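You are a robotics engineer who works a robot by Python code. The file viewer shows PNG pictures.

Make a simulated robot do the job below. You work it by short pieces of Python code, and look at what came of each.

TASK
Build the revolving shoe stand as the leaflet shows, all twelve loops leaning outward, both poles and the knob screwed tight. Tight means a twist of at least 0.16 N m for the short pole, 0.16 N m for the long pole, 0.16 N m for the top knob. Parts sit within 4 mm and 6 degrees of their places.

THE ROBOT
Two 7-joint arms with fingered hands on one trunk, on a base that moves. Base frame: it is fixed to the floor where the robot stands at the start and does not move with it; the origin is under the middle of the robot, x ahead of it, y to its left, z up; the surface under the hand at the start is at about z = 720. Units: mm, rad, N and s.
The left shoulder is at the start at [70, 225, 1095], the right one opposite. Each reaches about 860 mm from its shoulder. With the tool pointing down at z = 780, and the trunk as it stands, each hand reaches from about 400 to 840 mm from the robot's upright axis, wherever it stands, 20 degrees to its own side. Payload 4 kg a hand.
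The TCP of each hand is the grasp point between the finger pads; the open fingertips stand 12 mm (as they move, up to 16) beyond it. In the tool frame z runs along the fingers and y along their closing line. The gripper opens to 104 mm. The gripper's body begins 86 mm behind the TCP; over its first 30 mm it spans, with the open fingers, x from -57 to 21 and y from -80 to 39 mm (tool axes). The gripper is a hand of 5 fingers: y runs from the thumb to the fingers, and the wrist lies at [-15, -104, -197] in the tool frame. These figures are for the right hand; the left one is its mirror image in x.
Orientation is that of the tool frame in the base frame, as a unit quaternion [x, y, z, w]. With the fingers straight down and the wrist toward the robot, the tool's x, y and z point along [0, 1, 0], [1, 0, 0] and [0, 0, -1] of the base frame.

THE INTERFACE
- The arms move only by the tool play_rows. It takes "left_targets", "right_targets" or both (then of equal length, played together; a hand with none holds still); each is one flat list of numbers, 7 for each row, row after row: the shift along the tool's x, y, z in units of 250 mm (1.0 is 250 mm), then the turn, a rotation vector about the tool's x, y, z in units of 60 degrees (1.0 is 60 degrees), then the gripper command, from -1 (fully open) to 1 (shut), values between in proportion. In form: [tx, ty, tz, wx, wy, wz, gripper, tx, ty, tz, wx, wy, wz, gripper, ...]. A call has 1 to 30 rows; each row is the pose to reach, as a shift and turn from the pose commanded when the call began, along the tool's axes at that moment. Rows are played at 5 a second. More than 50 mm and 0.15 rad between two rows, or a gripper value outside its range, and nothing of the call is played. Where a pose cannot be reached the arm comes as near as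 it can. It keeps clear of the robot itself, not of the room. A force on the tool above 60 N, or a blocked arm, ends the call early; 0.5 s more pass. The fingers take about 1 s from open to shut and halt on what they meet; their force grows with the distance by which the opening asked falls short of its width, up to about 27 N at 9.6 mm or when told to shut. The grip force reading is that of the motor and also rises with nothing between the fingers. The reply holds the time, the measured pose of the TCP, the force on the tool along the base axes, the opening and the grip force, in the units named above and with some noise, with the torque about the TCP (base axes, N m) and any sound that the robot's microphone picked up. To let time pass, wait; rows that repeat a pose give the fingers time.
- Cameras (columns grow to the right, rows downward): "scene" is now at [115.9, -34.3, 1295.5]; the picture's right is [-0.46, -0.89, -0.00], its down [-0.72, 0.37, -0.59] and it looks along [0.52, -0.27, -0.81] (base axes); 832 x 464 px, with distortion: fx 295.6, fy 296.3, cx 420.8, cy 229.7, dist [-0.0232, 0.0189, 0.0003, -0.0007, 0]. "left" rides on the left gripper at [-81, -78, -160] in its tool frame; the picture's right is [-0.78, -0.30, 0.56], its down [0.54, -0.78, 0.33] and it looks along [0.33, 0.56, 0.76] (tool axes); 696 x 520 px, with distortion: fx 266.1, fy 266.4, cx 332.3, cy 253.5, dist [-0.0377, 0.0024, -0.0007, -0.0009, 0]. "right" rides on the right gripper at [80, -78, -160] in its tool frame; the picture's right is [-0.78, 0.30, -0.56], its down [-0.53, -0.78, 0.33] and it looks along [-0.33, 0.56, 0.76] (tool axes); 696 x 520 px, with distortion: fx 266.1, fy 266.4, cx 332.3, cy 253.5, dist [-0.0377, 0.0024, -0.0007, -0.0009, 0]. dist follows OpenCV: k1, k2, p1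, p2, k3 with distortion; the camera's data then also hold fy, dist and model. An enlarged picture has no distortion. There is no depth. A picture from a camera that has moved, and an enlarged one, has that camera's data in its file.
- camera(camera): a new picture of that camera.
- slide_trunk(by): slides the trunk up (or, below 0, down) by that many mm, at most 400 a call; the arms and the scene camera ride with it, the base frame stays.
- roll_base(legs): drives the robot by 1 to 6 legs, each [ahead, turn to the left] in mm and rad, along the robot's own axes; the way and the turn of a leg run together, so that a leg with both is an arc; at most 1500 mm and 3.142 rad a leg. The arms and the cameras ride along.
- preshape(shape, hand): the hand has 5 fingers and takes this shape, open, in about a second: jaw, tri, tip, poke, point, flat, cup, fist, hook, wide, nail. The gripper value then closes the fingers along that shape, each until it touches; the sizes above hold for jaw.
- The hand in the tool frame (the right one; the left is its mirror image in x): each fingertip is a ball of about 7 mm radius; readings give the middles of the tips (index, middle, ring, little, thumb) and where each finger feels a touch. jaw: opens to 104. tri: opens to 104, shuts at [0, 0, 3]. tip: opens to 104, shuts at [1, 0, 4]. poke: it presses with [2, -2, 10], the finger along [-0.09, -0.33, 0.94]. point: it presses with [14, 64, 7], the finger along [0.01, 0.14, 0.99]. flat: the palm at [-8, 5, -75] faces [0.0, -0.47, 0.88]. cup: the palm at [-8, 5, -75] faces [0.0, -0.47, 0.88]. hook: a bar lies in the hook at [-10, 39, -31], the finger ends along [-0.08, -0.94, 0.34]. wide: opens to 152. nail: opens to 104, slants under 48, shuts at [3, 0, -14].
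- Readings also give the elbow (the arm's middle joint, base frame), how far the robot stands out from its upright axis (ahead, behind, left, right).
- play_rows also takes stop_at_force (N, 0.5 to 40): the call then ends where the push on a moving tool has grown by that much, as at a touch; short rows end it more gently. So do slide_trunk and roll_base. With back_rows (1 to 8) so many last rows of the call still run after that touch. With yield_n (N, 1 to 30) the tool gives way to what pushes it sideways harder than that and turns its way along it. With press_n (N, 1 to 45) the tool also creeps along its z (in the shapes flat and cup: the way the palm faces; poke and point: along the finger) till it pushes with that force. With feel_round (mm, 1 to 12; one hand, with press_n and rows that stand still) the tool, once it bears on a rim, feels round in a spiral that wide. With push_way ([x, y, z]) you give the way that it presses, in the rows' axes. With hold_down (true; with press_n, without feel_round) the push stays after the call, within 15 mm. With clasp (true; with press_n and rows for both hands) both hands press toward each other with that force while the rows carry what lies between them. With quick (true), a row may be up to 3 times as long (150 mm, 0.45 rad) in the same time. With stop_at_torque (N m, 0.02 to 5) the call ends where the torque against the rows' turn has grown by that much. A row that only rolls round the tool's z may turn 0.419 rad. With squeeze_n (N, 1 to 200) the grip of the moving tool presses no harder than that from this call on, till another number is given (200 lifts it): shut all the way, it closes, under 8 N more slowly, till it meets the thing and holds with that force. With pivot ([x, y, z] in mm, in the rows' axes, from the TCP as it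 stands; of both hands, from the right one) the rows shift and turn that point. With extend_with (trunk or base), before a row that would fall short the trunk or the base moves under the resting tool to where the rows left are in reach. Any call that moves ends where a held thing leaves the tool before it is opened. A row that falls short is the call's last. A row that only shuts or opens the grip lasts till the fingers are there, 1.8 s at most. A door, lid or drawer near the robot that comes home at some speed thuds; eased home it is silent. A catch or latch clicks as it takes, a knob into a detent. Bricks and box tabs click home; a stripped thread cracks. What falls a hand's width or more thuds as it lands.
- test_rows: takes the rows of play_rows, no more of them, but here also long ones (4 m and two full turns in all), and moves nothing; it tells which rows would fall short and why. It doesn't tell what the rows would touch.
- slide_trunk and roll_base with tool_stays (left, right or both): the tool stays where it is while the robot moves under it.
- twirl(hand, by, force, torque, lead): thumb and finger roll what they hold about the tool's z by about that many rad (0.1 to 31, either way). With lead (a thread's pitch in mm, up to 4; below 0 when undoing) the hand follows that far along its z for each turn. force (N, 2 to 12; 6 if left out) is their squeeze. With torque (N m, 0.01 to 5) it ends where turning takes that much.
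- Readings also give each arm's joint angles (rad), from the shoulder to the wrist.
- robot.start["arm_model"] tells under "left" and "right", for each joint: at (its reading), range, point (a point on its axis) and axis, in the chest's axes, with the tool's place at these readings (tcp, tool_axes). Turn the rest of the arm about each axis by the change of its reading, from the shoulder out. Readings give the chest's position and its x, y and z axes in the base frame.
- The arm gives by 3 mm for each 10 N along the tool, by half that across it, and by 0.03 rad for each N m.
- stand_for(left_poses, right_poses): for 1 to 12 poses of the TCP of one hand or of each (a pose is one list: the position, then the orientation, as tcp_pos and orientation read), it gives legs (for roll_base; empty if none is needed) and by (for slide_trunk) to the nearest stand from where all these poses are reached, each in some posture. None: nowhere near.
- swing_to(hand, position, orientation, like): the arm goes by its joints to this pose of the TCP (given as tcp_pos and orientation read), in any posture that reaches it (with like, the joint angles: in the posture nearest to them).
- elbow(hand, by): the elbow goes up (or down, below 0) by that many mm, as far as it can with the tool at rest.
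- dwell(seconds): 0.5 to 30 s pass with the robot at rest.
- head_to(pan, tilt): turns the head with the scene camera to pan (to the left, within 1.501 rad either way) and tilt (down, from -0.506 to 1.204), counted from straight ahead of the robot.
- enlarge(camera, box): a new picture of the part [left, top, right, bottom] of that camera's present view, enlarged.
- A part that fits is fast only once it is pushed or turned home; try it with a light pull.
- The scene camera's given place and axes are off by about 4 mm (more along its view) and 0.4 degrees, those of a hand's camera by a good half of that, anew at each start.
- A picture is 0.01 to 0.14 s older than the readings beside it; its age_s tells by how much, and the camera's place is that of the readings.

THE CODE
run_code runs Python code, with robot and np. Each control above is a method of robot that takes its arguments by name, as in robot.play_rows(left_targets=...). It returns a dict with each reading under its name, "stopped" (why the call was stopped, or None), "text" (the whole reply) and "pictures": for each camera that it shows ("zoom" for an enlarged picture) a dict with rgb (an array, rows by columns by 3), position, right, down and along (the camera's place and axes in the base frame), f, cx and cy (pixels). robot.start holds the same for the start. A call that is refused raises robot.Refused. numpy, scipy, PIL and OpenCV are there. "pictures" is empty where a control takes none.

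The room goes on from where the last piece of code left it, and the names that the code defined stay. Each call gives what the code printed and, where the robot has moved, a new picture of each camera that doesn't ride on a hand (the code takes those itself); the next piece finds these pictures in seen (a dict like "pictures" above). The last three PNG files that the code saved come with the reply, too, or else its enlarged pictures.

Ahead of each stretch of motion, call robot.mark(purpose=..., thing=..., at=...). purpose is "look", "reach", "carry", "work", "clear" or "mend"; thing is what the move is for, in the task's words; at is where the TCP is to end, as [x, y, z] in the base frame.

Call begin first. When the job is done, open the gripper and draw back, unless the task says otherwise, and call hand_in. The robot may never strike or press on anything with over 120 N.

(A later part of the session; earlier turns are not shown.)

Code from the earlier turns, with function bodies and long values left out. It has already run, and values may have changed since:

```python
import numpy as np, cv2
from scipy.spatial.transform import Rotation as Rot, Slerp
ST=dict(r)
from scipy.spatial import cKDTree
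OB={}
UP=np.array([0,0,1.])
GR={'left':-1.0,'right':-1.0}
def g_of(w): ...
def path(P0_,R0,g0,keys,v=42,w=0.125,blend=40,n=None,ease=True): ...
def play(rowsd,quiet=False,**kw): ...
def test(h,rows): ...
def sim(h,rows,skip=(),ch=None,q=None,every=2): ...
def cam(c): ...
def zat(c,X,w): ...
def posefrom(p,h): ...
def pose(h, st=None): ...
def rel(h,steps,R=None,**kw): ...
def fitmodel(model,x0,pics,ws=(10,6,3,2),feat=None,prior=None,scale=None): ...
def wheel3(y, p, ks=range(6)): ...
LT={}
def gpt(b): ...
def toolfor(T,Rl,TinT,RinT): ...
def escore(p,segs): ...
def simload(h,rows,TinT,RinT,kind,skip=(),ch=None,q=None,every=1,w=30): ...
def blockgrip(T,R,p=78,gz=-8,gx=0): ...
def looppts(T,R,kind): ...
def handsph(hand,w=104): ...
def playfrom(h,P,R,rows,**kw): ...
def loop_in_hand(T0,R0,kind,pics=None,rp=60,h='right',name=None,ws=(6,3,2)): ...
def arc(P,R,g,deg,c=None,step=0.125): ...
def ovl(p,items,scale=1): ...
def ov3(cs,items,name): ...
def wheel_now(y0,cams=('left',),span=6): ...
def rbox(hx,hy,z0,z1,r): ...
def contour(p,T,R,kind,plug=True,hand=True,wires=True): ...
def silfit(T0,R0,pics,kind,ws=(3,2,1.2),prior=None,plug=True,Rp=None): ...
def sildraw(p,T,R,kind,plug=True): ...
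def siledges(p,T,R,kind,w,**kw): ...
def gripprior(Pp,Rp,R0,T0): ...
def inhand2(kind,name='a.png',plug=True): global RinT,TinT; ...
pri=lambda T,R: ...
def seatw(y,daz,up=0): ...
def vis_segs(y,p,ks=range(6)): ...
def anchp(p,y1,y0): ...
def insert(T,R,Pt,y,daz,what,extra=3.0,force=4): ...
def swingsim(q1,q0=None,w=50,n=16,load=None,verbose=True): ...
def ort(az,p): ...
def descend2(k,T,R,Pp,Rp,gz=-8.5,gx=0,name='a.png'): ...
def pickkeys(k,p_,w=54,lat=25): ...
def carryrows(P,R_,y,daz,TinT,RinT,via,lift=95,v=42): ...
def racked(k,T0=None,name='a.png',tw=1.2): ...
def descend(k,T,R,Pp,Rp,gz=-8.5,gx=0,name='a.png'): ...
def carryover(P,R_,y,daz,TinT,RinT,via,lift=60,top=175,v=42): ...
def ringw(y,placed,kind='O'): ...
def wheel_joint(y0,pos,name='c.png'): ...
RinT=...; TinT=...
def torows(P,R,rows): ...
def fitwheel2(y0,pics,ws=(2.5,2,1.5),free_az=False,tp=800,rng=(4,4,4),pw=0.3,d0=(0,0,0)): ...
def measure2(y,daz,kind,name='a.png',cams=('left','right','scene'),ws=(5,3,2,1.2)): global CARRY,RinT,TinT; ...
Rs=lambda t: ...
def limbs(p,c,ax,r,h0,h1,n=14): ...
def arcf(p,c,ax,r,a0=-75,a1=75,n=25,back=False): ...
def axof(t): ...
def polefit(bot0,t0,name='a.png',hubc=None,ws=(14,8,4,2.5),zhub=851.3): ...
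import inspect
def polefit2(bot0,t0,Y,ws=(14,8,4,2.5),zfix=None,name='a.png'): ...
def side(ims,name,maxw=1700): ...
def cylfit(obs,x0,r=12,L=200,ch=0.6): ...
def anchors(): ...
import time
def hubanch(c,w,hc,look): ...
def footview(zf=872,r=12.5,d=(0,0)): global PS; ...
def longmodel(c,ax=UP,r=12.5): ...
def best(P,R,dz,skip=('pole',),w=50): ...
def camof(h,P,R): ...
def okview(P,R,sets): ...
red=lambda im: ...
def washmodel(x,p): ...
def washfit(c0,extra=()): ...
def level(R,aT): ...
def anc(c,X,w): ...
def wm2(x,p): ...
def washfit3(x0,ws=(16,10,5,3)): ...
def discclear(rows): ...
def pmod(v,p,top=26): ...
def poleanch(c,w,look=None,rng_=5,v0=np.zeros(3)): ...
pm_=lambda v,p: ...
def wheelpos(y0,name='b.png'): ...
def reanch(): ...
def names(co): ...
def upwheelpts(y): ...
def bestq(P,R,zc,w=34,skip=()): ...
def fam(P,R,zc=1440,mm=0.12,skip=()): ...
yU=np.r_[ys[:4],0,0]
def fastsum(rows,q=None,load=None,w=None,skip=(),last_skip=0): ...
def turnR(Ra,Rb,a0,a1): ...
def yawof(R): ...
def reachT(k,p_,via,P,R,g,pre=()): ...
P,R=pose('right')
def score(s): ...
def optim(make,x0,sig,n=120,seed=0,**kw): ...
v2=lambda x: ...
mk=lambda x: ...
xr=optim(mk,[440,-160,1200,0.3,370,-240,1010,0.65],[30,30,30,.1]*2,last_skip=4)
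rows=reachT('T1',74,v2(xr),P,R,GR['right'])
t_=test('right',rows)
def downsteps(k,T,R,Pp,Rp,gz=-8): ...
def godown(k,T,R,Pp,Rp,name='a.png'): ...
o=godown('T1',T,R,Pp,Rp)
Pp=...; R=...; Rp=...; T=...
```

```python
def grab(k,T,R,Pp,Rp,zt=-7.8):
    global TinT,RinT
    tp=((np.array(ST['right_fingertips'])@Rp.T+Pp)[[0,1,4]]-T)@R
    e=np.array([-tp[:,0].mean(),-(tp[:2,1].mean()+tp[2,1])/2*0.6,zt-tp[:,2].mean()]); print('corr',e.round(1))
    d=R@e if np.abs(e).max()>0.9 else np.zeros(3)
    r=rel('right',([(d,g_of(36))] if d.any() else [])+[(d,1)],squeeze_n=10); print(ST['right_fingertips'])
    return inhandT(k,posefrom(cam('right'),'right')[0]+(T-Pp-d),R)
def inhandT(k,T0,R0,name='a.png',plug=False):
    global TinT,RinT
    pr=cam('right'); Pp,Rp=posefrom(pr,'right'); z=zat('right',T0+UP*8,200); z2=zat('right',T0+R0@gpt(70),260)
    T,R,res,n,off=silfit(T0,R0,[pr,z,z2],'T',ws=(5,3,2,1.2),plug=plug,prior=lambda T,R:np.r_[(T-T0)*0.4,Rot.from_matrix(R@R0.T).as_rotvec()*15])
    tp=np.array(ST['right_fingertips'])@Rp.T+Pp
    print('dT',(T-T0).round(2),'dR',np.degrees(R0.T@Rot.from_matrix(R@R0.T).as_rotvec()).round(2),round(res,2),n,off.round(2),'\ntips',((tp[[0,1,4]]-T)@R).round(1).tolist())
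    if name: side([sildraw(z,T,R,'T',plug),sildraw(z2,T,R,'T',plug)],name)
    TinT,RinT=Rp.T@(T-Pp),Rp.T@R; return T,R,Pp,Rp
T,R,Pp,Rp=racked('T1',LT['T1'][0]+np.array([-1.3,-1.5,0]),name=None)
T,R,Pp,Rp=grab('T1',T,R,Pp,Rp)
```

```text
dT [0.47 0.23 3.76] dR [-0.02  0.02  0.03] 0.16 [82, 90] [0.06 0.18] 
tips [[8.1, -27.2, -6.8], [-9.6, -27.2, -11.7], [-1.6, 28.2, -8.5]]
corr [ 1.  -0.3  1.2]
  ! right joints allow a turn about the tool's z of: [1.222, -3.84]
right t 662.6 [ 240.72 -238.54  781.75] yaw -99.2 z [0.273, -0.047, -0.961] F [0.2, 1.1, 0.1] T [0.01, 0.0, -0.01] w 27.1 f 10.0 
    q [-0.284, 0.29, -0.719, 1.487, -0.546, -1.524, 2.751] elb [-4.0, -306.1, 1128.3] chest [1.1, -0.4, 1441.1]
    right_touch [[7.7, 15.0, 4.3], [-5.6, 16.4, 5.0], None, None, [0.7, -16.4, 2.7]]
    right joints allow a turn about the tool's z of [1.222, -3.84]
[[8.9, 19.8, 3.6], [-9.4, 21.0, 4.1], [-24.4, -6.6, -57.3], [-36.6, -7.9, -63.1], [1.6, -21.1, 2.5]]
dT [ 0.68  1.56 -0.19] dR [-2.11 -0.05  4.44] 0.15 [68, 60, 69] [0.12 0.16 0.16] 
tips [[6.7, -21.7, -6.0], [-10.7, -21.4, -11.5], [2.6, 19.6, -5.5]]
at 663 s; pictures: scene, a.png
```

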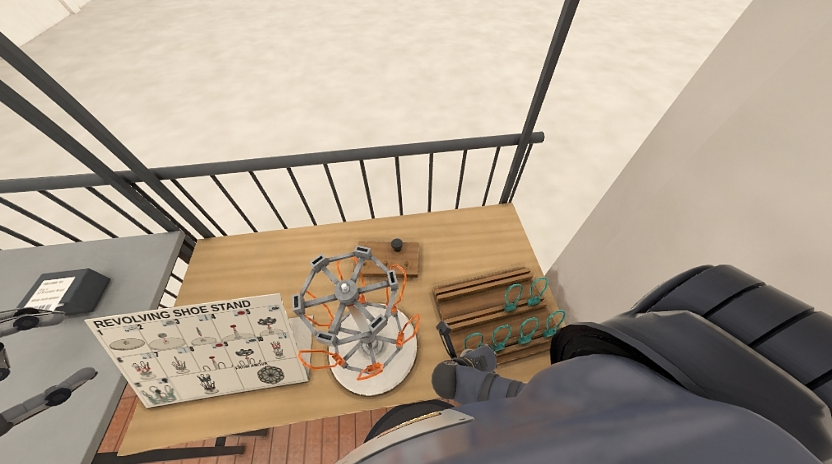

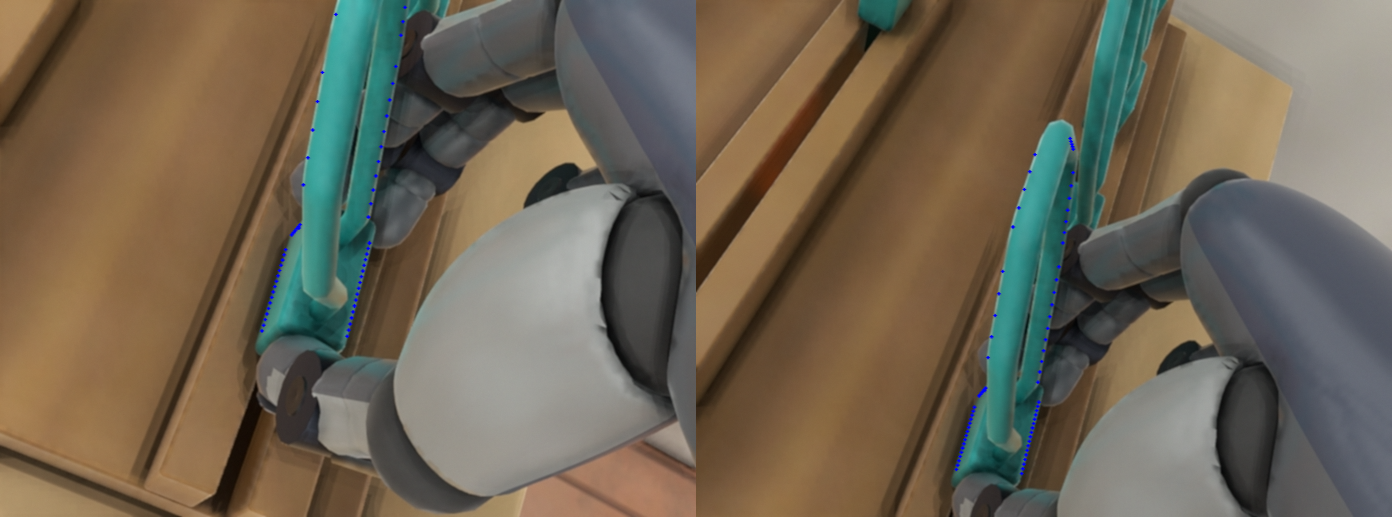

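```python
def carryT(P,R_,y,daz,via,lift=45,top=38):
    Pi,Ri=toolfor(*seatw(y,daz,34),TinT,RinT); yaw=lambda R:np.degrees(np.arctan2((R@RinT)[1,0],(R@RinT)[0,0])); a0=yaw(R_); a1=y[3]+daz
    a1=a0+(a1-a0+60)%360-60; Rs=turnR(R_,Ri,a0,a1)
    keys=[(P+UP*lift,R_,1,18)]+[(np.array(p,float),Rs(t),1,b) for p,t,b in via]+[(Pi+UP*top,Rs(0.98),1,30),(Pi,Ri,1)]
    return path(P,R_,1,keys,v=42,w=0.13)
v3=lambda x:[(x[0:3],np.clip(x[3],0.0,0.6),60),(x[4:7],np.clip(x[7],0.05,0.85),80),(x[8:11],np.clip(x[11],0.2,0.95),70)]
OBT={k:OB.pop(k) for k in ('T1',)}
P,R_=pose('right'); mk=lambda x:carryT(P,R_,yU,60,v3(x))
def score(s): return min(s['hand'][0],35)/35+min(s['load'][0],35)/35*1.5+min(s['marg'],0.2)*6-s['err']*0.3-s['n']*0.06-max(0,s['dq']-0.25)*4
xc=optim(mk,[280,-225,930,0.08,410,-200,1090,0.42,420,-90,1225,0.7],[25,25,25,.08]*3,n=140,load=(TinT,RinT,'T'),w=28,skip=('railT',),last_skip=3)
rows=mk(xc); simload('right',rows,TinT,RinT,'T',every=2,w=28,skip=('railT',)); test('right',rows);
```

```text
[310.27, -229.7, 892.23, 0.14, 468.68, -194.34, 1136.27, 0.52, 482.26, -49.99, 1277.17, 0.7] {'n': 25, 'err': np.float64(0.0), 'marg': 0.16, 'hand': (15, 'T2', 'finger', 0), 'load': (47, 'pole', 20), 'dq': np.float64(0.15), 'q': array([ 0.68,  0.34, -1.04,  2.32,  0.75, -1.54,  0.75]), 'elb': array([ 283., -315., 1202.])} 53
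0 [ 241. -239.  796.] e0 [-0.3   0.31 -0.72  1.55 -0.54 -1.56  2.73] [  -5. -312. 1133.] (15, 'T2', 'finger') ((31, 'T2'), 756)
2 [ 264. -236.  849.] e0 [-0.3   0.39 -0.73  1.77 -0.53 -1.65  2.58] [  -4. -337. 1140.] (19, 'ring', 'cam') ((43, 'T2'), 809)
4 [ 313. -228.  901.] e0 [-0.23  0.5  -0.77  1.94 -0.48 -1.65  2.33] [  23. -370. 1149.] (30, 'wheelU', 'cam') ((77, 'T2'), 861)
6 [ 356. -219.  963.] e0 [-0.13  0.61 -0.77  2.13 -0.36 -1.65  2.08] [  55. -401. 1163.] (27, 'wheelU', 'cam') ((77, 'ring'), 924)
8 [ 398. -210. 1027.] e0 [ 0.02  0.7  -0.73  2.26 -0.16 -1.62  1.83] [  95. -428. 1181.] (65, 'wheelU', 'cam') ((74, 'ring'), 988)
10 [ 439. -200. 1091.] e0 [ 0.2   0.78 -0.66  2.32  0.13 -1.58  1.58] [ 140. -446. 1205.] (84, 'wheelU', 'thumb') ((74, 'ring'), 1052)
12 [ 466. -171. 1153.] e0 [ 0.41  0.76 -0.63  2.32  0.39 -1.61  1.36] [ 191. -441. 1221.] (88, 'wheelU', 'thumb') ((94, 'wheelU'), 1113)
14 [ 476. -117. 1211.] e0 [ 0.64  0.63 -0.66  2.29  0.56 -1.72  1.22] [ 253. -406. 1231.] (89, 'wheelU', 'thumb') ((68, 'wheelU'), 1172)
16 [ 472.  -61. 1258.] e0 [ 0.82  0.48 -0.7   2.24  0.69 -1.8   1.12] [ 303. -364. 1248.] (119, 'wheelU', 'thumb') ((88, 'wheelU'), 1218)
18 [ 430.  -14. 1258.] e0 [ 0.83  0.41 -0.76  2.28  0.77 -1.77  1.03] [ 312. -341. 1244.] (101, 'pole', 'thumb') ((75, 'pole'), 1219)
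20 [ 370.   28. 1237.] e0 [ 0.79  0.36 -0.87  2.34  0.79 -1.72  0.94] [ 307. -322. 1228.] (71, 'pole', 'finger') ((47, 'pole'), 1198)
22 [ 318.   63. 1212.] e0 [ 0.75  0.3  -0.99  2.35  0.78 -1.65  0.84] [ 300. -302. 1213.] (69, 'wheelU', 'finger') ((42, 'wheelU'), 1173)
24 [ 316.   65. 1179.] e0 [ 0.68  0.34 -1.04  2.32  0.75 -1.54  0.75] [ 283. -315. 1202.] (37, 'wheelU', 'finger') ((10, 'wheelU'), 1140)
every row is in reach
right fingertips at the last pose, as now bent (base frame): [[322.0, 87.0, 1176.0], [335.0, 76.0, 1171.0], [341.0, 36.0, 1227.0], [350.0, 26.0, 1229.0], [301.0, 50.0, 1176.0]]
at 663 s; pictures: scene
```

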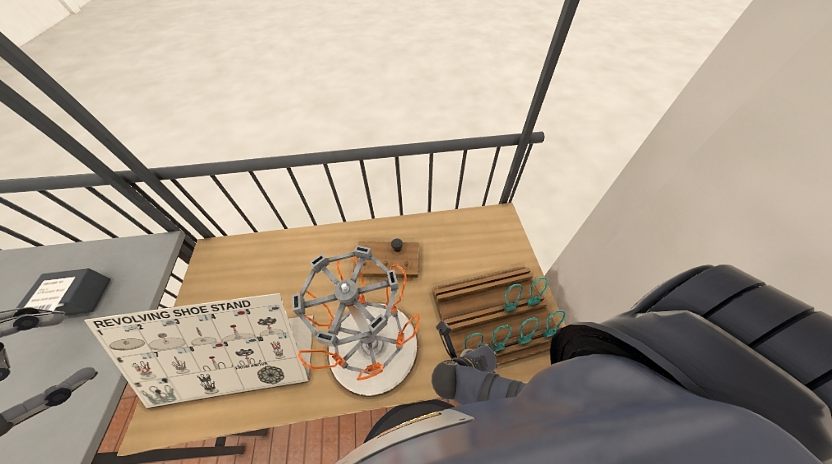

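```python
src=inspect.getsource(fastsum).replace('last_skip=0):','last_skip=0,first_skip=0):').replace('if i>=len(rows)-last_skip: continue','if i>=len(rows)-last_skip or i<first_skip: continue').replace("return dict(n=len(rows),","return dict(L=round(np.linalg.norm(np.diff([r[0] for r in rows],axis=0),axis=1).sum()),n=len(rows),")
exec(src,globals())
def score(s): return min(s['hand'][0],38)/38*1.5+min(s['load'][0],38)/38*1.5+min(s['marg'],0.12)*8-s['err']*0.3-s['n']*0.04-s['L']*0.003-max(0,s['dq']-0.25)*4
xc=optim(mk,[290,-250,880,0.08,450,-200,1100,0.48,440,-60,1245,0.72],[20,20,20,.06]*3,n=200,load=(TinT,RinT,'T'),w=28,skip=('railT',),last_skip=3,first_skip=2)
rows=mk(xc); simload('right',rows,TinT,RinT,'T',every=1,w=28,skip=('railT',)); t_=test('right',rows)
```

```text
[233.94, -218.97, 903.61, 0.09, 453.1, -185.84, 1089.02, 0.47, 425.01, -39.14, 1252.5, 0.8] {'L': 773, 'n': 24, 'err': np.float64(0.0), 'marg': 0.14, 'hand': (35, 'T2', 'finger', 2), 'load': (40, 'wheelU', 14), 'dq': np.float64(0.18), 'q': array([ 0.69,  0.34, -1.04,  2.32,  0.75, -1.54,  0.75]), 'elb': array([ 283., -316., 1202.])} 62
0 [ 241. -239.  796.] e0 [-0.3   0.31 -0.72  1.55 -0.54 -1.56  2.73] [  -5. -312. 1133.] (15, 'T2', 'finger') ((31, 'T2'), 756)
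1 [ 240. -238.  824.] e0 [-0.33  0.34 -0.71  1.67 -0.54 -1.63  2.69] [ -13. -322. 1138.] (20, 'T2', 'finger') ((36, 'T2'), 784)
2 [ 237. -229.  864.] e0 [-0.37  0.4  -0.76  1.85 -0.57 -1.69  2.6 ] [ -23. -342. 1148.] (35, 'T2', 'finger') ((49, 'T2'), 825)
3 [ 242. -220.  901.] e0 [-0.37  0.46 -0.8   2.   -0.59 -1.74  2.49] [ -22. -360. 1155.] (51, 'ring', 'cam') ((62, 'T2'), 861)
4 [ 264. -214.  929.] e0 [-0.33  0.51 -0.82  2.09 -0.57 -1.75  2.36] [  -7. -375. 1158.] (53, 'wheelU', 'cam') ((74, 'T2'), 890)
5 [ 294. -210.  954.] e0 [-0.26  0.56 -0.82  2.16 -0.52 -1.74  2.22] [  14. -387. 1160.] (48, 'wheelU', 'cam') ((65, 'ring'), 915)
6 [ 323. -205.  979.] e0 [-0.19  0.6  -0.81  2.22 -0.44 -1.72  2.09] [  37. -399. 1163.] (39, 'wheelU', 'cam') ((63, 'ring'), 940)
7 [ 353. -201. 1004.] e0 [-0.1   0.64 -0.79  2.27 -0.34 -1.7   1.96] [  62. -410. 1168.] (44, 'wheelU', 'cam') ((70, 'ring'), 965)
8 [ 382. -197. 1029.] e0 [-0.01  0.67 -0.76  2.29 -0.22 -1.66  1.83] [  88. -419. 1175.] (61, 'wheelU', 'cam') ((69, 'ring'), 990)
9 [ 411. -192. 1054.] e0 [ 0.09  0.7  -0.73  2.3  -0.08 -1.62  1.7 ] [ 114. -427. 1183.] (64, 'ring', 'thumb') ((60, 'ring'), 1014)
10 [ 431. -182. 1079.] e0 [ 0.18  0.72 -0.71  2.31  0.05 -1.59  1.58] [ 137. -432. 1192.] (65, 'wheelU', 'thumb') ((54, 'ring'), 1039)
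11 [ 443. -169. 1103.] e0 [ 0.27  0.73 -0.69  2.32  0.18 -1.58  1.47] [ 158. -434. 1200.] (65, 'wheelU', 'thumb') ((56, 'ring'), 1064)
12 [ 446. -151. 1128.] e0 [ 0.35  0.72 -0.69  2.34  0.28 -1.58  1.37] [ 177. -432. 1206.] (56, 'wheelU', 'thumb') ((64, 'wheelU'), 1089)
13 [ 442. -129. 1152.] e0 [ 0.43  0.7  -0.7   2.37  0.39 -1.61  1.28] [ 197. -426. 1211.] (44, 'wheelU', 'thumb') ((48, 'wheelU'), 1113)
14 [ 438. -107. 1177.] e0 [ 0.51  0.67 -0.7   2.38  0.49 -1.64  1.2 ] [ 220. -417. 1216.] (48, 'wheelU', 'thumb') ((40, 'wheelU'), 1137)
15 [ 434.  -85. 1201.] e0 [ 0.6   0.62 -0.71  2.37  0.6  -1.67  1.12] [ 244. -405. 1222.] (65, 'wheelU', 'finger') ((40, 'wheelU'), 1162)
16 [ 428.  -63. 1224.] e0 [ 0.68  0.57 -0.71  2.36  0.71 -1.69  1.05] [ 267. -390. 1230.] (81, 'wheelU', 'finger') ((55, 'wheelU'), 1185)
17 [ 416.  -39. 1237.] e0 [ 0.74  0.52 -0.73  2.35  0.78 -1.71  1.  ] [ 285. -373. 1235.] (89, 'pole', 'thumb') ((65, 'pole'), 1198)
18 [ 396.  -13. 1241.] e0 [ 0.77  0.46 -0.77  2.35  0.82 -1.71  0.95] [ 295. -356. 1234.] (81, 'pole', 'finger') ((51, 'pole'), 1202)
19 [ 369.   14. 1235.] e0 [ 0.77  0.4  -0.84  2.36  0.82 -1.7   0.92] [ 300. -337. 1228.] (67, 'pole', 'finger') ((42, 'pole'), 1195)
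20 [ 340.   42. 1225.] e0 [ 0.76  0.34 -0.92  2.36  0.8  -1.68  0.88] [ 302. -316. 1221.] (70, 'pole', 'finger') ((57, 'pole'), 1186)
21 [ 318.   62. 1212.] e0 [ 0.75  0.3  -0.99  2.35  0.78 -1.65  0.84] [ 300. -303. 1213.] (69, 'wheelU', 'finger') ((43, 'wheelU'), 1173)
22 [ 316.   65. 1191.] e0 [ 0.71  0.32 -1.03  2.33  0.76 -1.58  0.78] [ 289. -310. 1206.] (48, 'wheelU', 'finger') ((22, 'wheelU'), 1152)
23 [ 316.   65. 1179.] e0 [ 0.69  0.34 -1.04  2.32  0.75 -1.54  0.75] [ 283. -316. 1202.] (37, 'wheelU', 'finger') ((10, 'wheelU'), 1140)
every row is in reach
right fingertips at the last pose, as now bent (base frame): [[322.0, 87.0, 1176.0], [335.0, 76.0, 1171.0], [341.0, 36.0, 1227.0], [350.0, 26.0, 1229.0], [301.0, 50.0, 1176.0]]
at 663 s; pictures: scene
```

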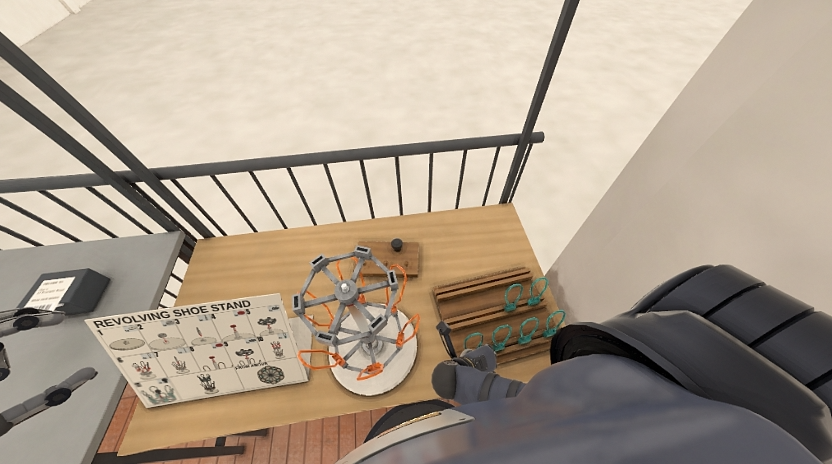

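```python
robot.mark(purpose='carry',thing='teal loop 1',at=[float(v) for v in rows[-1][0]-UP*34])
r=playfrom('right',P,R_,[(P+UP*5,R_,1)]+rows); print(ST['right_fingertips'])
FULL=[]; LW,SW=220,190
if not r['stopped']: T,R,Pt,Rp=measure2(yU,60,'T')
```

```text
! right joints allow a turn about the tool's z of: [1.92, -3.84]
right t 668.0 [ 315.36   65.84 1178.7 ] yaw 48.5 z [-0.224, 0.158, -0.962] F [0.1, 0.0, -1.1] T [-0.01, -0.01, -0.02] w 26.5 f 6.8 
    q [0.674, 0.33, -1.03, 2.313, 0.742, -1.55, 0.738] elb [280.0, -312.1, 1199.6] chest [-0.7, -1.2, 1440.1]
    right_touch [[8.1, 15.3, 4.5], [-4.9, 15.5, 5.1], None, None, [0.4, -15.4, 3.2]]
    right joints allow a turn about the tool's z of [1.92, -3.84]
[[8.9, 19.8, 3.6], [-8.7, 19.8, 3.2], [-24.5, -4.6, -66.2], [-36.5, -6.5, -71.2], [0.5, -20.6, 3.2]]
left [ 0.65 -0.11  2.16 -0.05] [0.04 0.01] 0.25 0.97 | right [ 1.91 -0.51  0.49 -0.03] [-0.01  0.01] 0.27 0.97 | scene [-0.07  0.11 -0.01 -0.02] [0. 0.] 0.24 1.0 | 
loop dT [ 1.   -3.47 -2.54] dR [ 2.64 -2.64  0.35] 0.2 [171, 97, 95, 117, 22] [-0.14 -0.    0.08 -0.05 -0.22]
TIP (radial,tangential,up) [ 4.95 -1.13  8.43] rot [ 2.48 -2.51  0.52]
at 668 s; pictures: scene, a.png, b.png
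```

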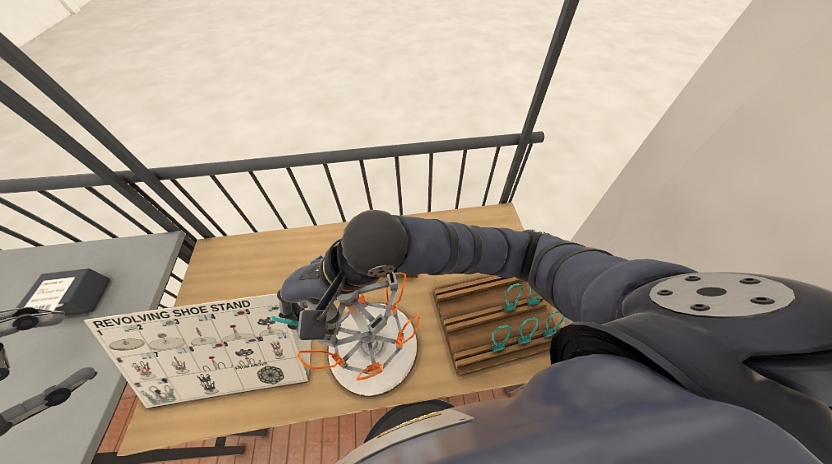

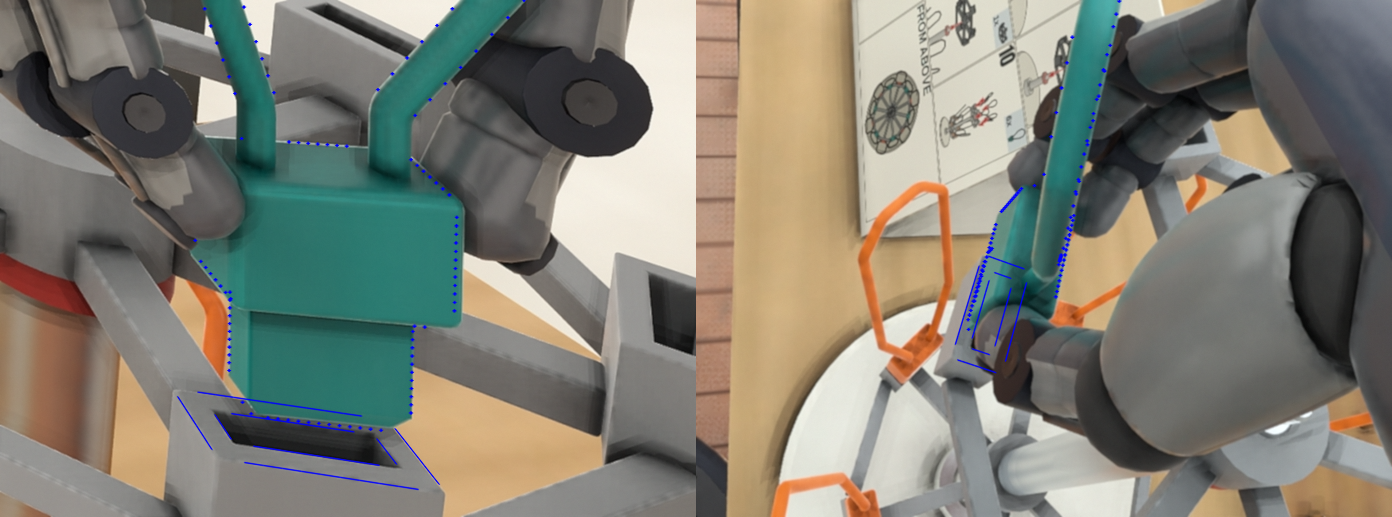

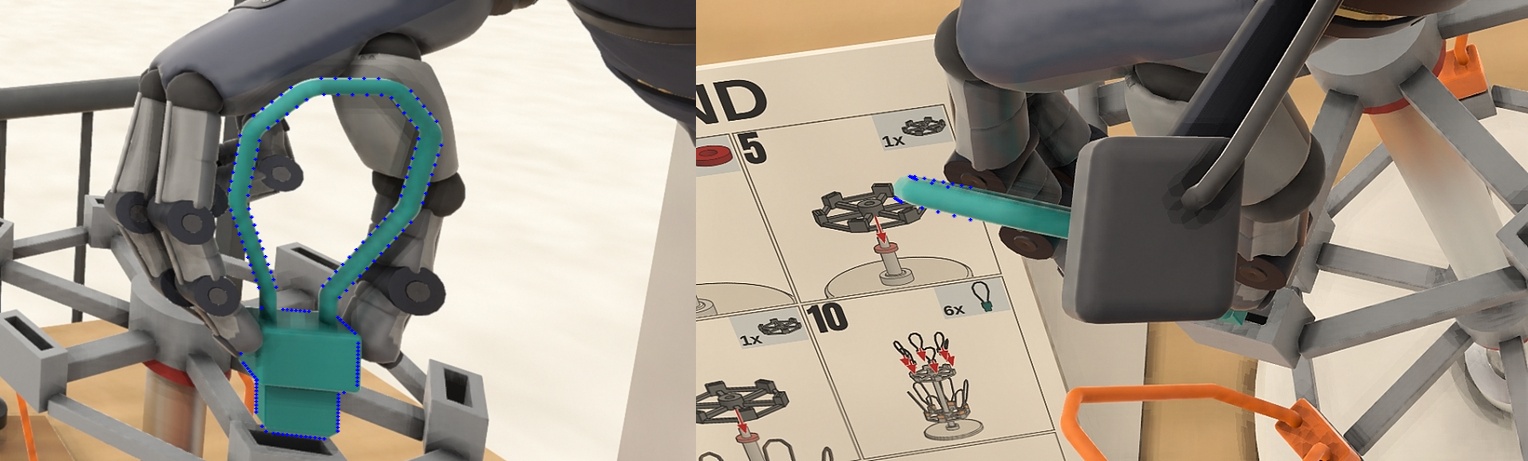

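```python
T,R,Pt,Rp=measure2(yU,60,'T',ws=(3,2,1.2))
```

```text
left [ 0.66 -0.11  2.16 -0.04] [0.04 0.  ] 0.25 0.95 | right [ 1.89 -0.47  0.59 -0.04] [-0.01  0.01] 0.26 0.97 | scene [-0.07  0.11 -0.01 -0.02] [-0.  0.] 0.22 1.0 | 
loop dT [0.01 0.01 0.1 ] dR [-0.06 -0.03 -0.09] 0.22 [172, 92, 96, 117, 23] [-0.13  0.    0.07 -0.04 -0.13]
TIP (radial,tangential,up) [ 4.95 -1.16  8.43] rot [ 2.42 -2.54  0.43]
at 668 s; pictures: a.png, b.png
```

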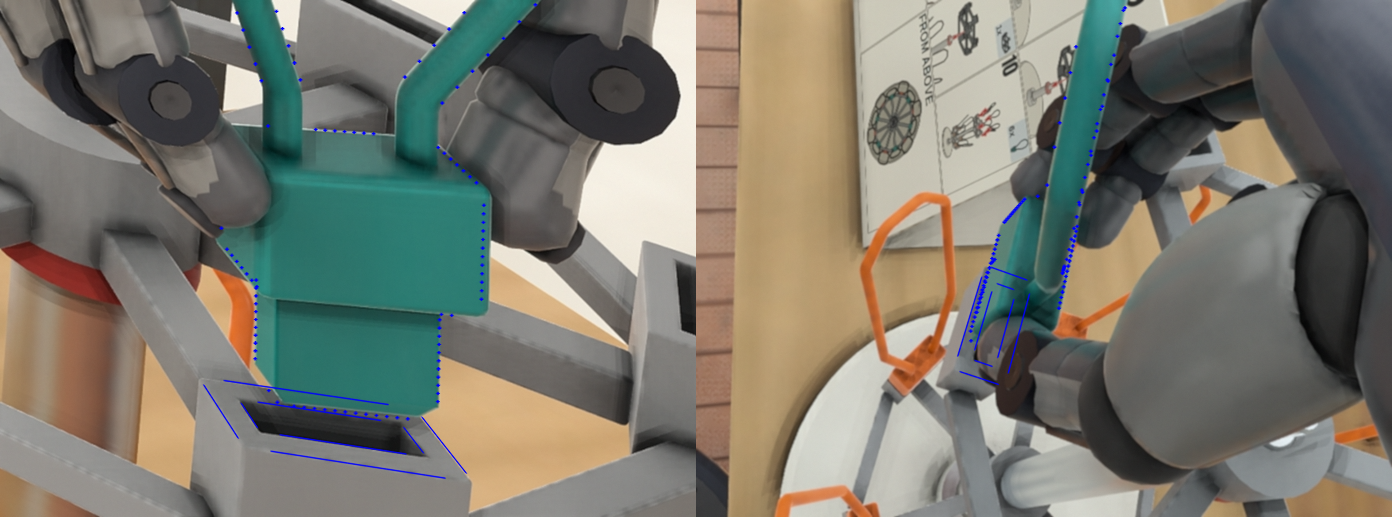

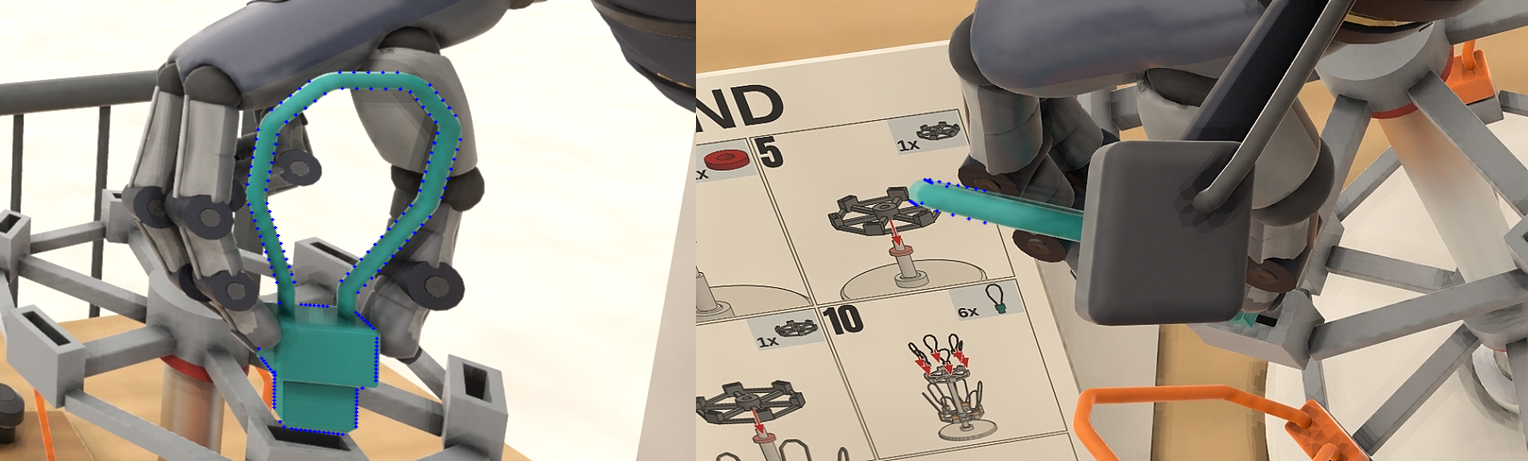

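```python
def align(T,R,Pt,y,daz,up=25):
    S,Rs_=seatw(y,daz,up); Rm=Rs_@R.T; rv=Rot.from_matrix(Rm).as_rotvec(); d=S+Rm@(Pt-T)-Pt
    return rel('right',[(d*[0.7,0.7,0.3],1,rv*0.7),(d*[1,1,0.8],1,rv),(d,1,rv)])
r=align(T,R,Pt,yU,60); T,R,Pt,Rp=measure2(yU,60,'T')
```

```text
! right joints allow a turn about the tool's z of: [0.698, -4.014]
right t 668.9 [ 317.57   61.29 1173.71] yaw 47.9 z [-0.172, 0.17, -0.97] F [-0.1, 0.4, -1.0] T [0.0, 0.02, 0.0] w 26.5 f 6.9 
    q [0.653, 0.363, -1.049, 2.347, 0.674, -1.518, 0.73] elb [274.4, -324.6, 1196.2] chest [0.5, -0.1, 1439.9]
    right_touch [[9.6, 14.5, 4.1], [-3.5, 16.8, 4.8], None, None, [0.7, -14.9, 2.5]]
    right joints allow a turn about the tool's z of [0.698, -4.014]
left [ 1.05 -0.79  1.18 -0.02] [ 0.01 -0.03] 0.25 0.97 | right [ 2.24 -0.46  0.91 -0.13] [-0.02  0.01] 0.26 0.97 | scene [ 0.01  0.1   0.03 -0.01] [0. 0.] 0.22 1.0 | 
loop dT [ 0.08  0.28 -0.24] dR [-0.08  0.01  0.28] 0.22 [173, 95, 95, 120, 17] [-0.15 -0.    0.01  0.02 -0.04]
TIP (radial,tangential,up) [-0.53 -0.06  3.55] rot [ 0.08 -0.42  0.09]
at 669 s; pictures: scene, a.png, b.png
```

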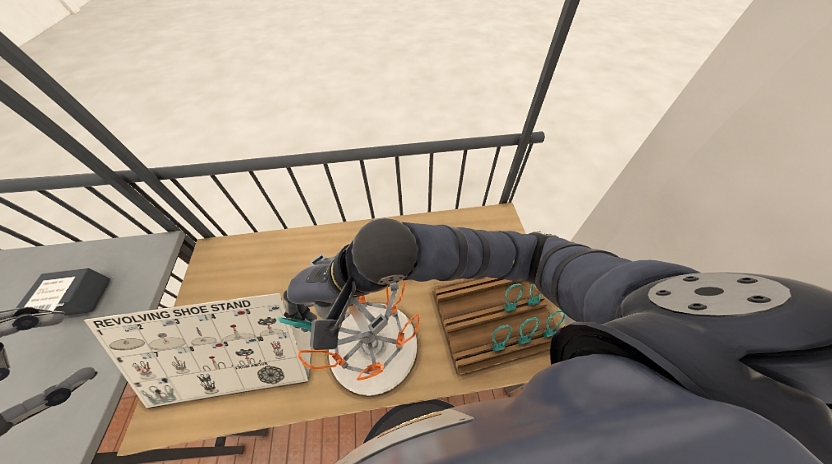

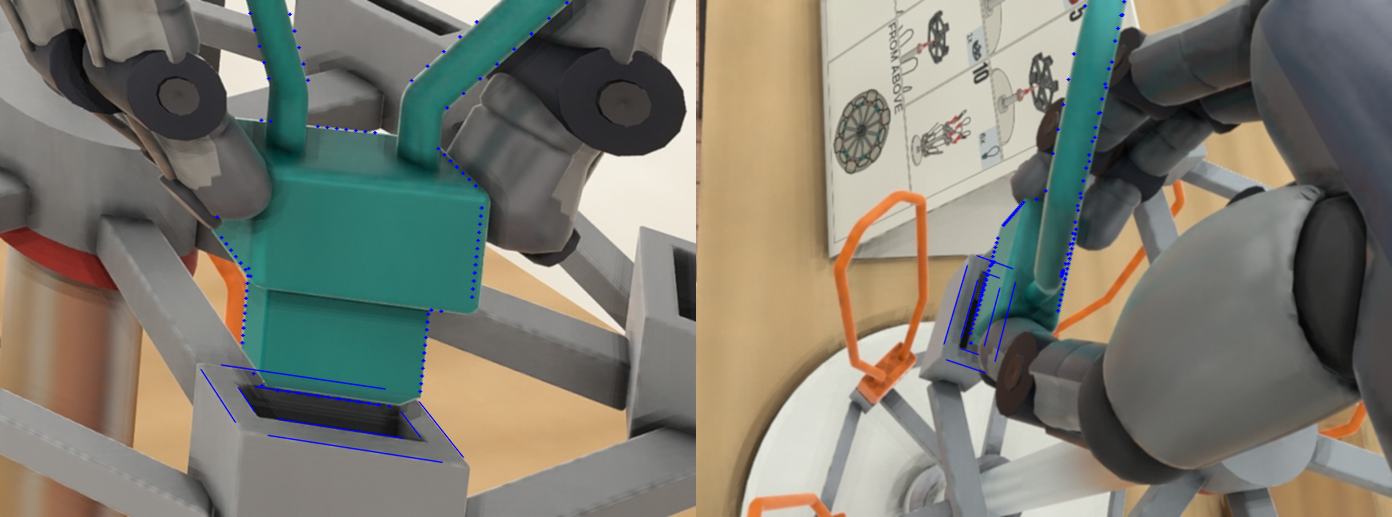

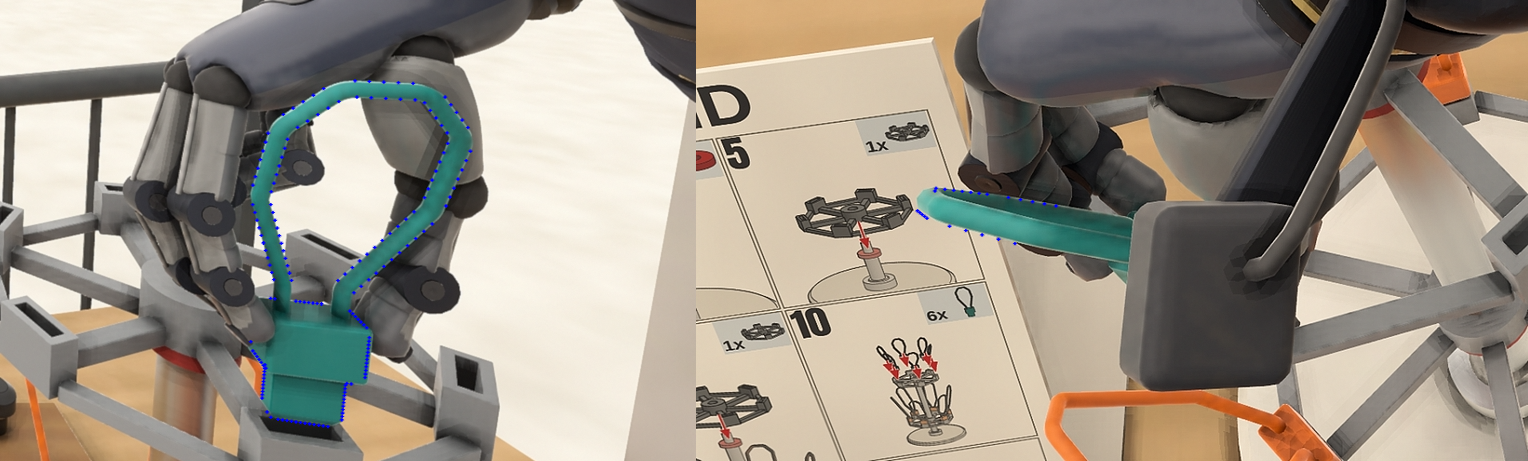

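```python
r=insert(T,R,Pt,yU,60,'teal loop 1 into its socket',extra=3.5,force=3)
def seatview(y,daz,name='a.png'):
    S,_=seatw(y,daz); side([zat('left',S-UP*18,90)['rgb'],zat('left',y[:3]+UP*30,260)['rgb']],name)
seatview(yU,60)
```

```text
STOPPED: stopped in row 9 (right hand): the force on the tool changed by as much as was asked; the commanded pose now lies on the row's line, as far along as the tool got
  ! right joints allow a turn about the tool's z of: [0.698, -4.014]
  ! stopped in row 9 (right hand): the force on the tool changed by as much as was asked; the commanded pose now lies on the row's line, as far along as the tool got
right t 671.5 [ 315.56   62.59 1145.91] yaw 47.9 z [-0.163, 0.166, -0.972] F [-0.7, 0.5, 0.4] T [0.0, -0.01, 0.01] w 27.3 f 8.7 
    q [0.597, 0.389, -1.093, 2.321, 0.602, -1.447, 0.7] elb [258.2, -331.0, 1184.7] chest [-0.6, 0.4, 1440.4]
    right_touch [[7.1, 15.4, 3.9], [-4.0, 15.8, 7.1], None, None, [1.2, -14.4, 3.0]]
    right joints allow a turn about the tool's z of [0.698, -4.014]
at 672 s; pictures: scene, a.png
```

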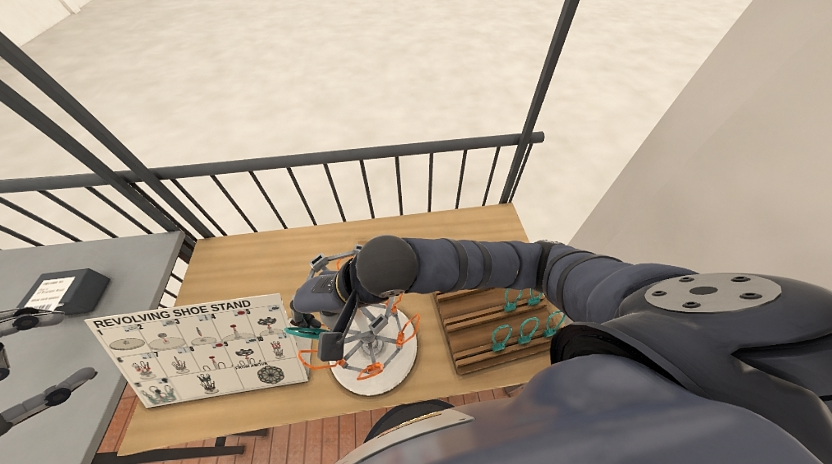

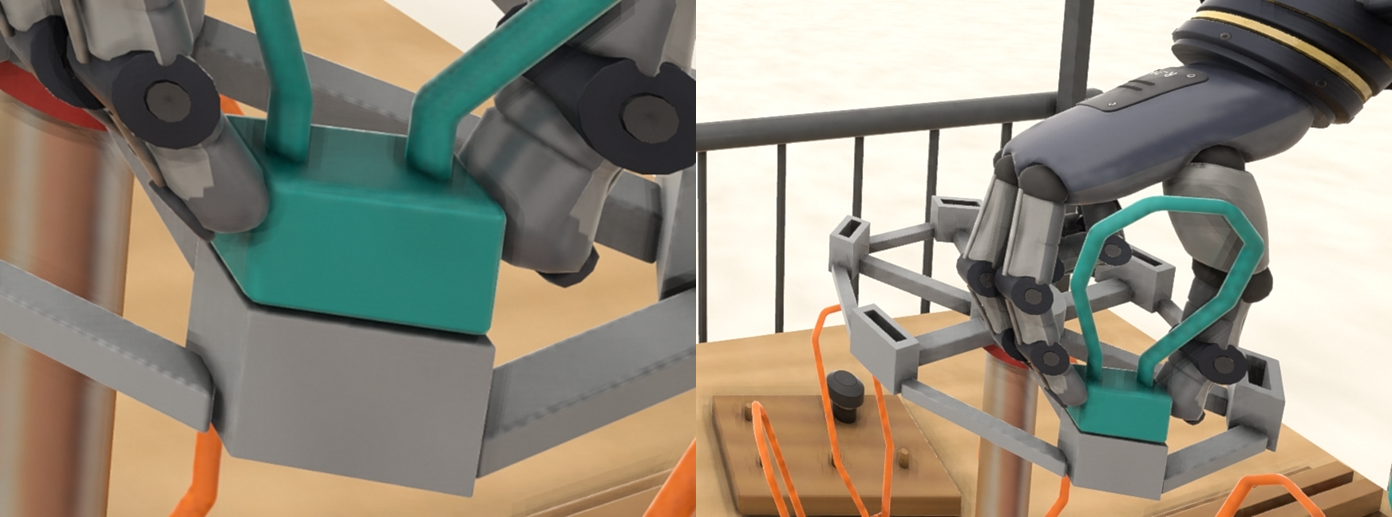

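```python
placedU=[60]; FULL=[1]
def turnwheel(deg=-62,what='upper wheel, turn to the next socket'):
    global yU
    P,R=pose('right'); rowsT=arc(P,R,g_of(34),deg,c=yU[:3]); s=fastsum(rowsT,skip=('wheelU','ringU')); print(s); t_=test('right',rowsT)
    if 'every row' not in t_['text']: return False
    robot.mark(purpose='work',thing=what,at=[float(x) for x in rowsT[-1][0]])
    r=playfrom('right',P,R,[(P,R,g_of(34))]*2+rowsT)
    return not r['stopped']
def wheelnow(az0,span=5,name='c.png'):
    global yU
    y,p,model=wheel_now(np.r_[yU[:3],az0,0,0],cams=('left',),span=span)
    yU=wheel_joint(np.r_[yU0[:3],y[3:]],yU0[:3],name=name)
    OB['wheelU']=upwheelpts(yU); OB['ringU']=ringw(yU,placedU,'T'); return yU
yU0=yU.copy(); DLEFT=np.array([1.0,-0.7,1.6])
if turnwheel(): wheelnow(yU[3]-60)
```

```text
{'L': 90, 'n': 11, 'err': np.float64(0.0), 'marg': 0.04, 'hand': (38, 'pole', 'finger', 0), 'load': (999,), 'dq': np.float64(0.1), 'q': array([ 0.54, -0.03, -1.14,  2.03, -0.16, -1.97,  1.41]), 'elb': array([ 247., -193., 1162.])}
every row is in reach
right fingertips at the last pose, as now bent (base frame): [[421.0, 99.0, 1145.0], [416.0, 83.0, 1142.0], [384.0, 59.0, 1205.0], [380.0, 47.0, 1207.0], [379.0, 102.0, 1144.0]]
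  ! right joints allow a turn about the tool's z of: [0.0, -4.887]
right t 675.2 [ 399.97   95.   1145.92] yaw -14.2 z [0.07, 0.223, -0.972] F [-0.4, 0.1, -0.4] T [0.03, 0.01, -0.06] w 33.5 f 0.0 
    q [0.56, -0.019, -1.159, 2.035, -0.133, -1.976, 1.447] elb [256.1, -198.5, 1165.6] chest [-0.1, 0.3, 1440.3]
    right joints allow a turn about the tool's z of [0.0, -4.887]
left [ 388.43    7.72 1127.73   27.18] tilt [1.26 2.31] 0.3 0.9
wheel [ 386.88   10.   1126.31   26.01] tilt [1.28 2.21] left [ 0.91 -1.14  2.11] 0.46 0.85
at 675 s; pictures: scene, c.png
```

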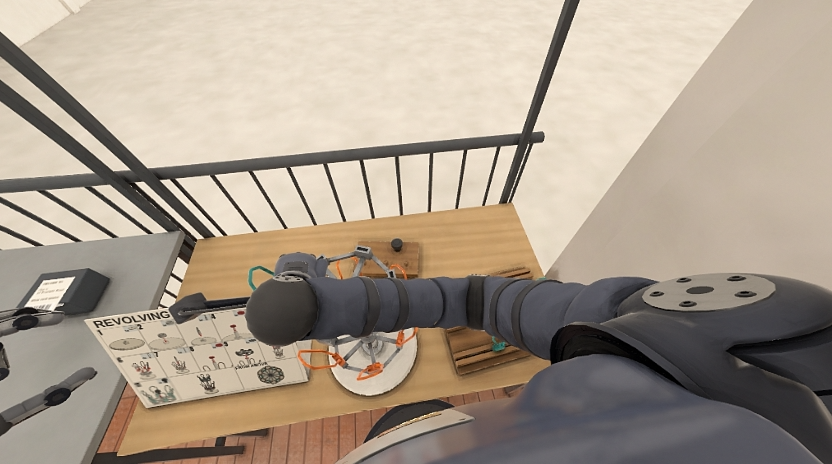

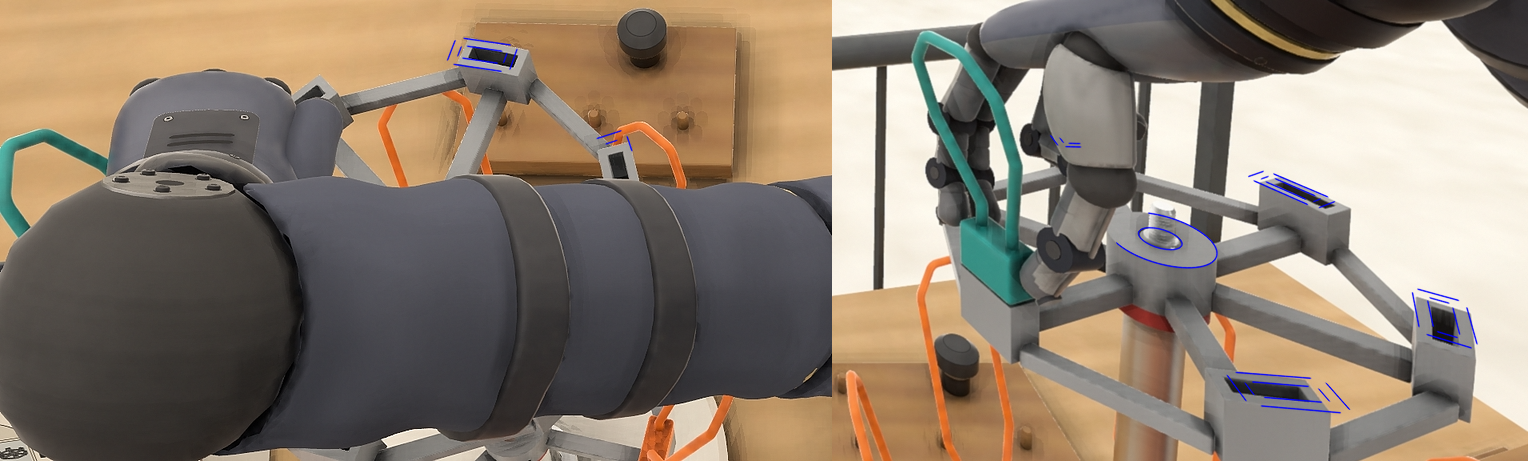

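```python
def wheelnow(az0,span=5,name='c.png'):
    global yU,DLEFT
    ps=[zat('scene',yU0[:3],SW),zat('left',yU0[:3],LW)]; y0=np.r_[yU0[:3],az0,0,0]; Vs={id(p):vis_segs(y0,p) for p in ps}
    def model(v,p):
        y=np.r_[v[:3]+(v[6:9] if p['cam']=='left' else 0),v[3:6]]; return [X[i] for X,i in zip(wheel3(y,p),Vs[id(p)]) if i is not None]
    cand=[]
    for a in np.arange(-span,span+.1,0.75):
        for tl in [(0,0)]+[(t*np.cos(b),t*np.sin(b)) for t in(0.02,0.04) for b in np.arange(0,6.28,0.785)]:
            v=np.r_[yU0[:3]+np.r_[tl[0],tl[1],0]*12,az0+a,tl,DLEFT]; cand.append((sum(escore(p,model(v,p)) for p in ps),v))
    cand.sort(key=lambda c:-c[0]); out=[]
    for sc,v in cand[:4]:
        v,res,fr=fitmodel(model,v,ps,ws=(5,3,2,1.5),scale=[1,1,1,1,.01,.01,1,1,1],prior=lambda v:np.r_[(v[:3]-yU0[:3])*np.array([1,1,8]),(v[6:9]-DLEFT)*1.0])
        out.append((sum(escore(p,model(v,p)) for p in ps),res,fr,v))
    sc,res,fr,v=max(out,key=lambda o:o[0])
    print('wheel',v[:4].round(2),'tilt',np.degrees(v[4:6]).round(2),'left',v[6:].round(2),round(res,2),round(fr,2))
    if name: side([ovl(p,model(v,p)) for p in ps],name)
    yU=v[:6]; OB['wheelU']=upwheelpts(yU); OB['ringU']=ringw(yU,placedU,'T'); return yU
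wheelnow(22.9)
```

```text
wheel [ 387.19   10.69 1126.31   22.08] tilt [1.29 2.21] left [ 0.76 -1.97  1.99] 0.25 0.96
at 675 s; pictures: c.png
```

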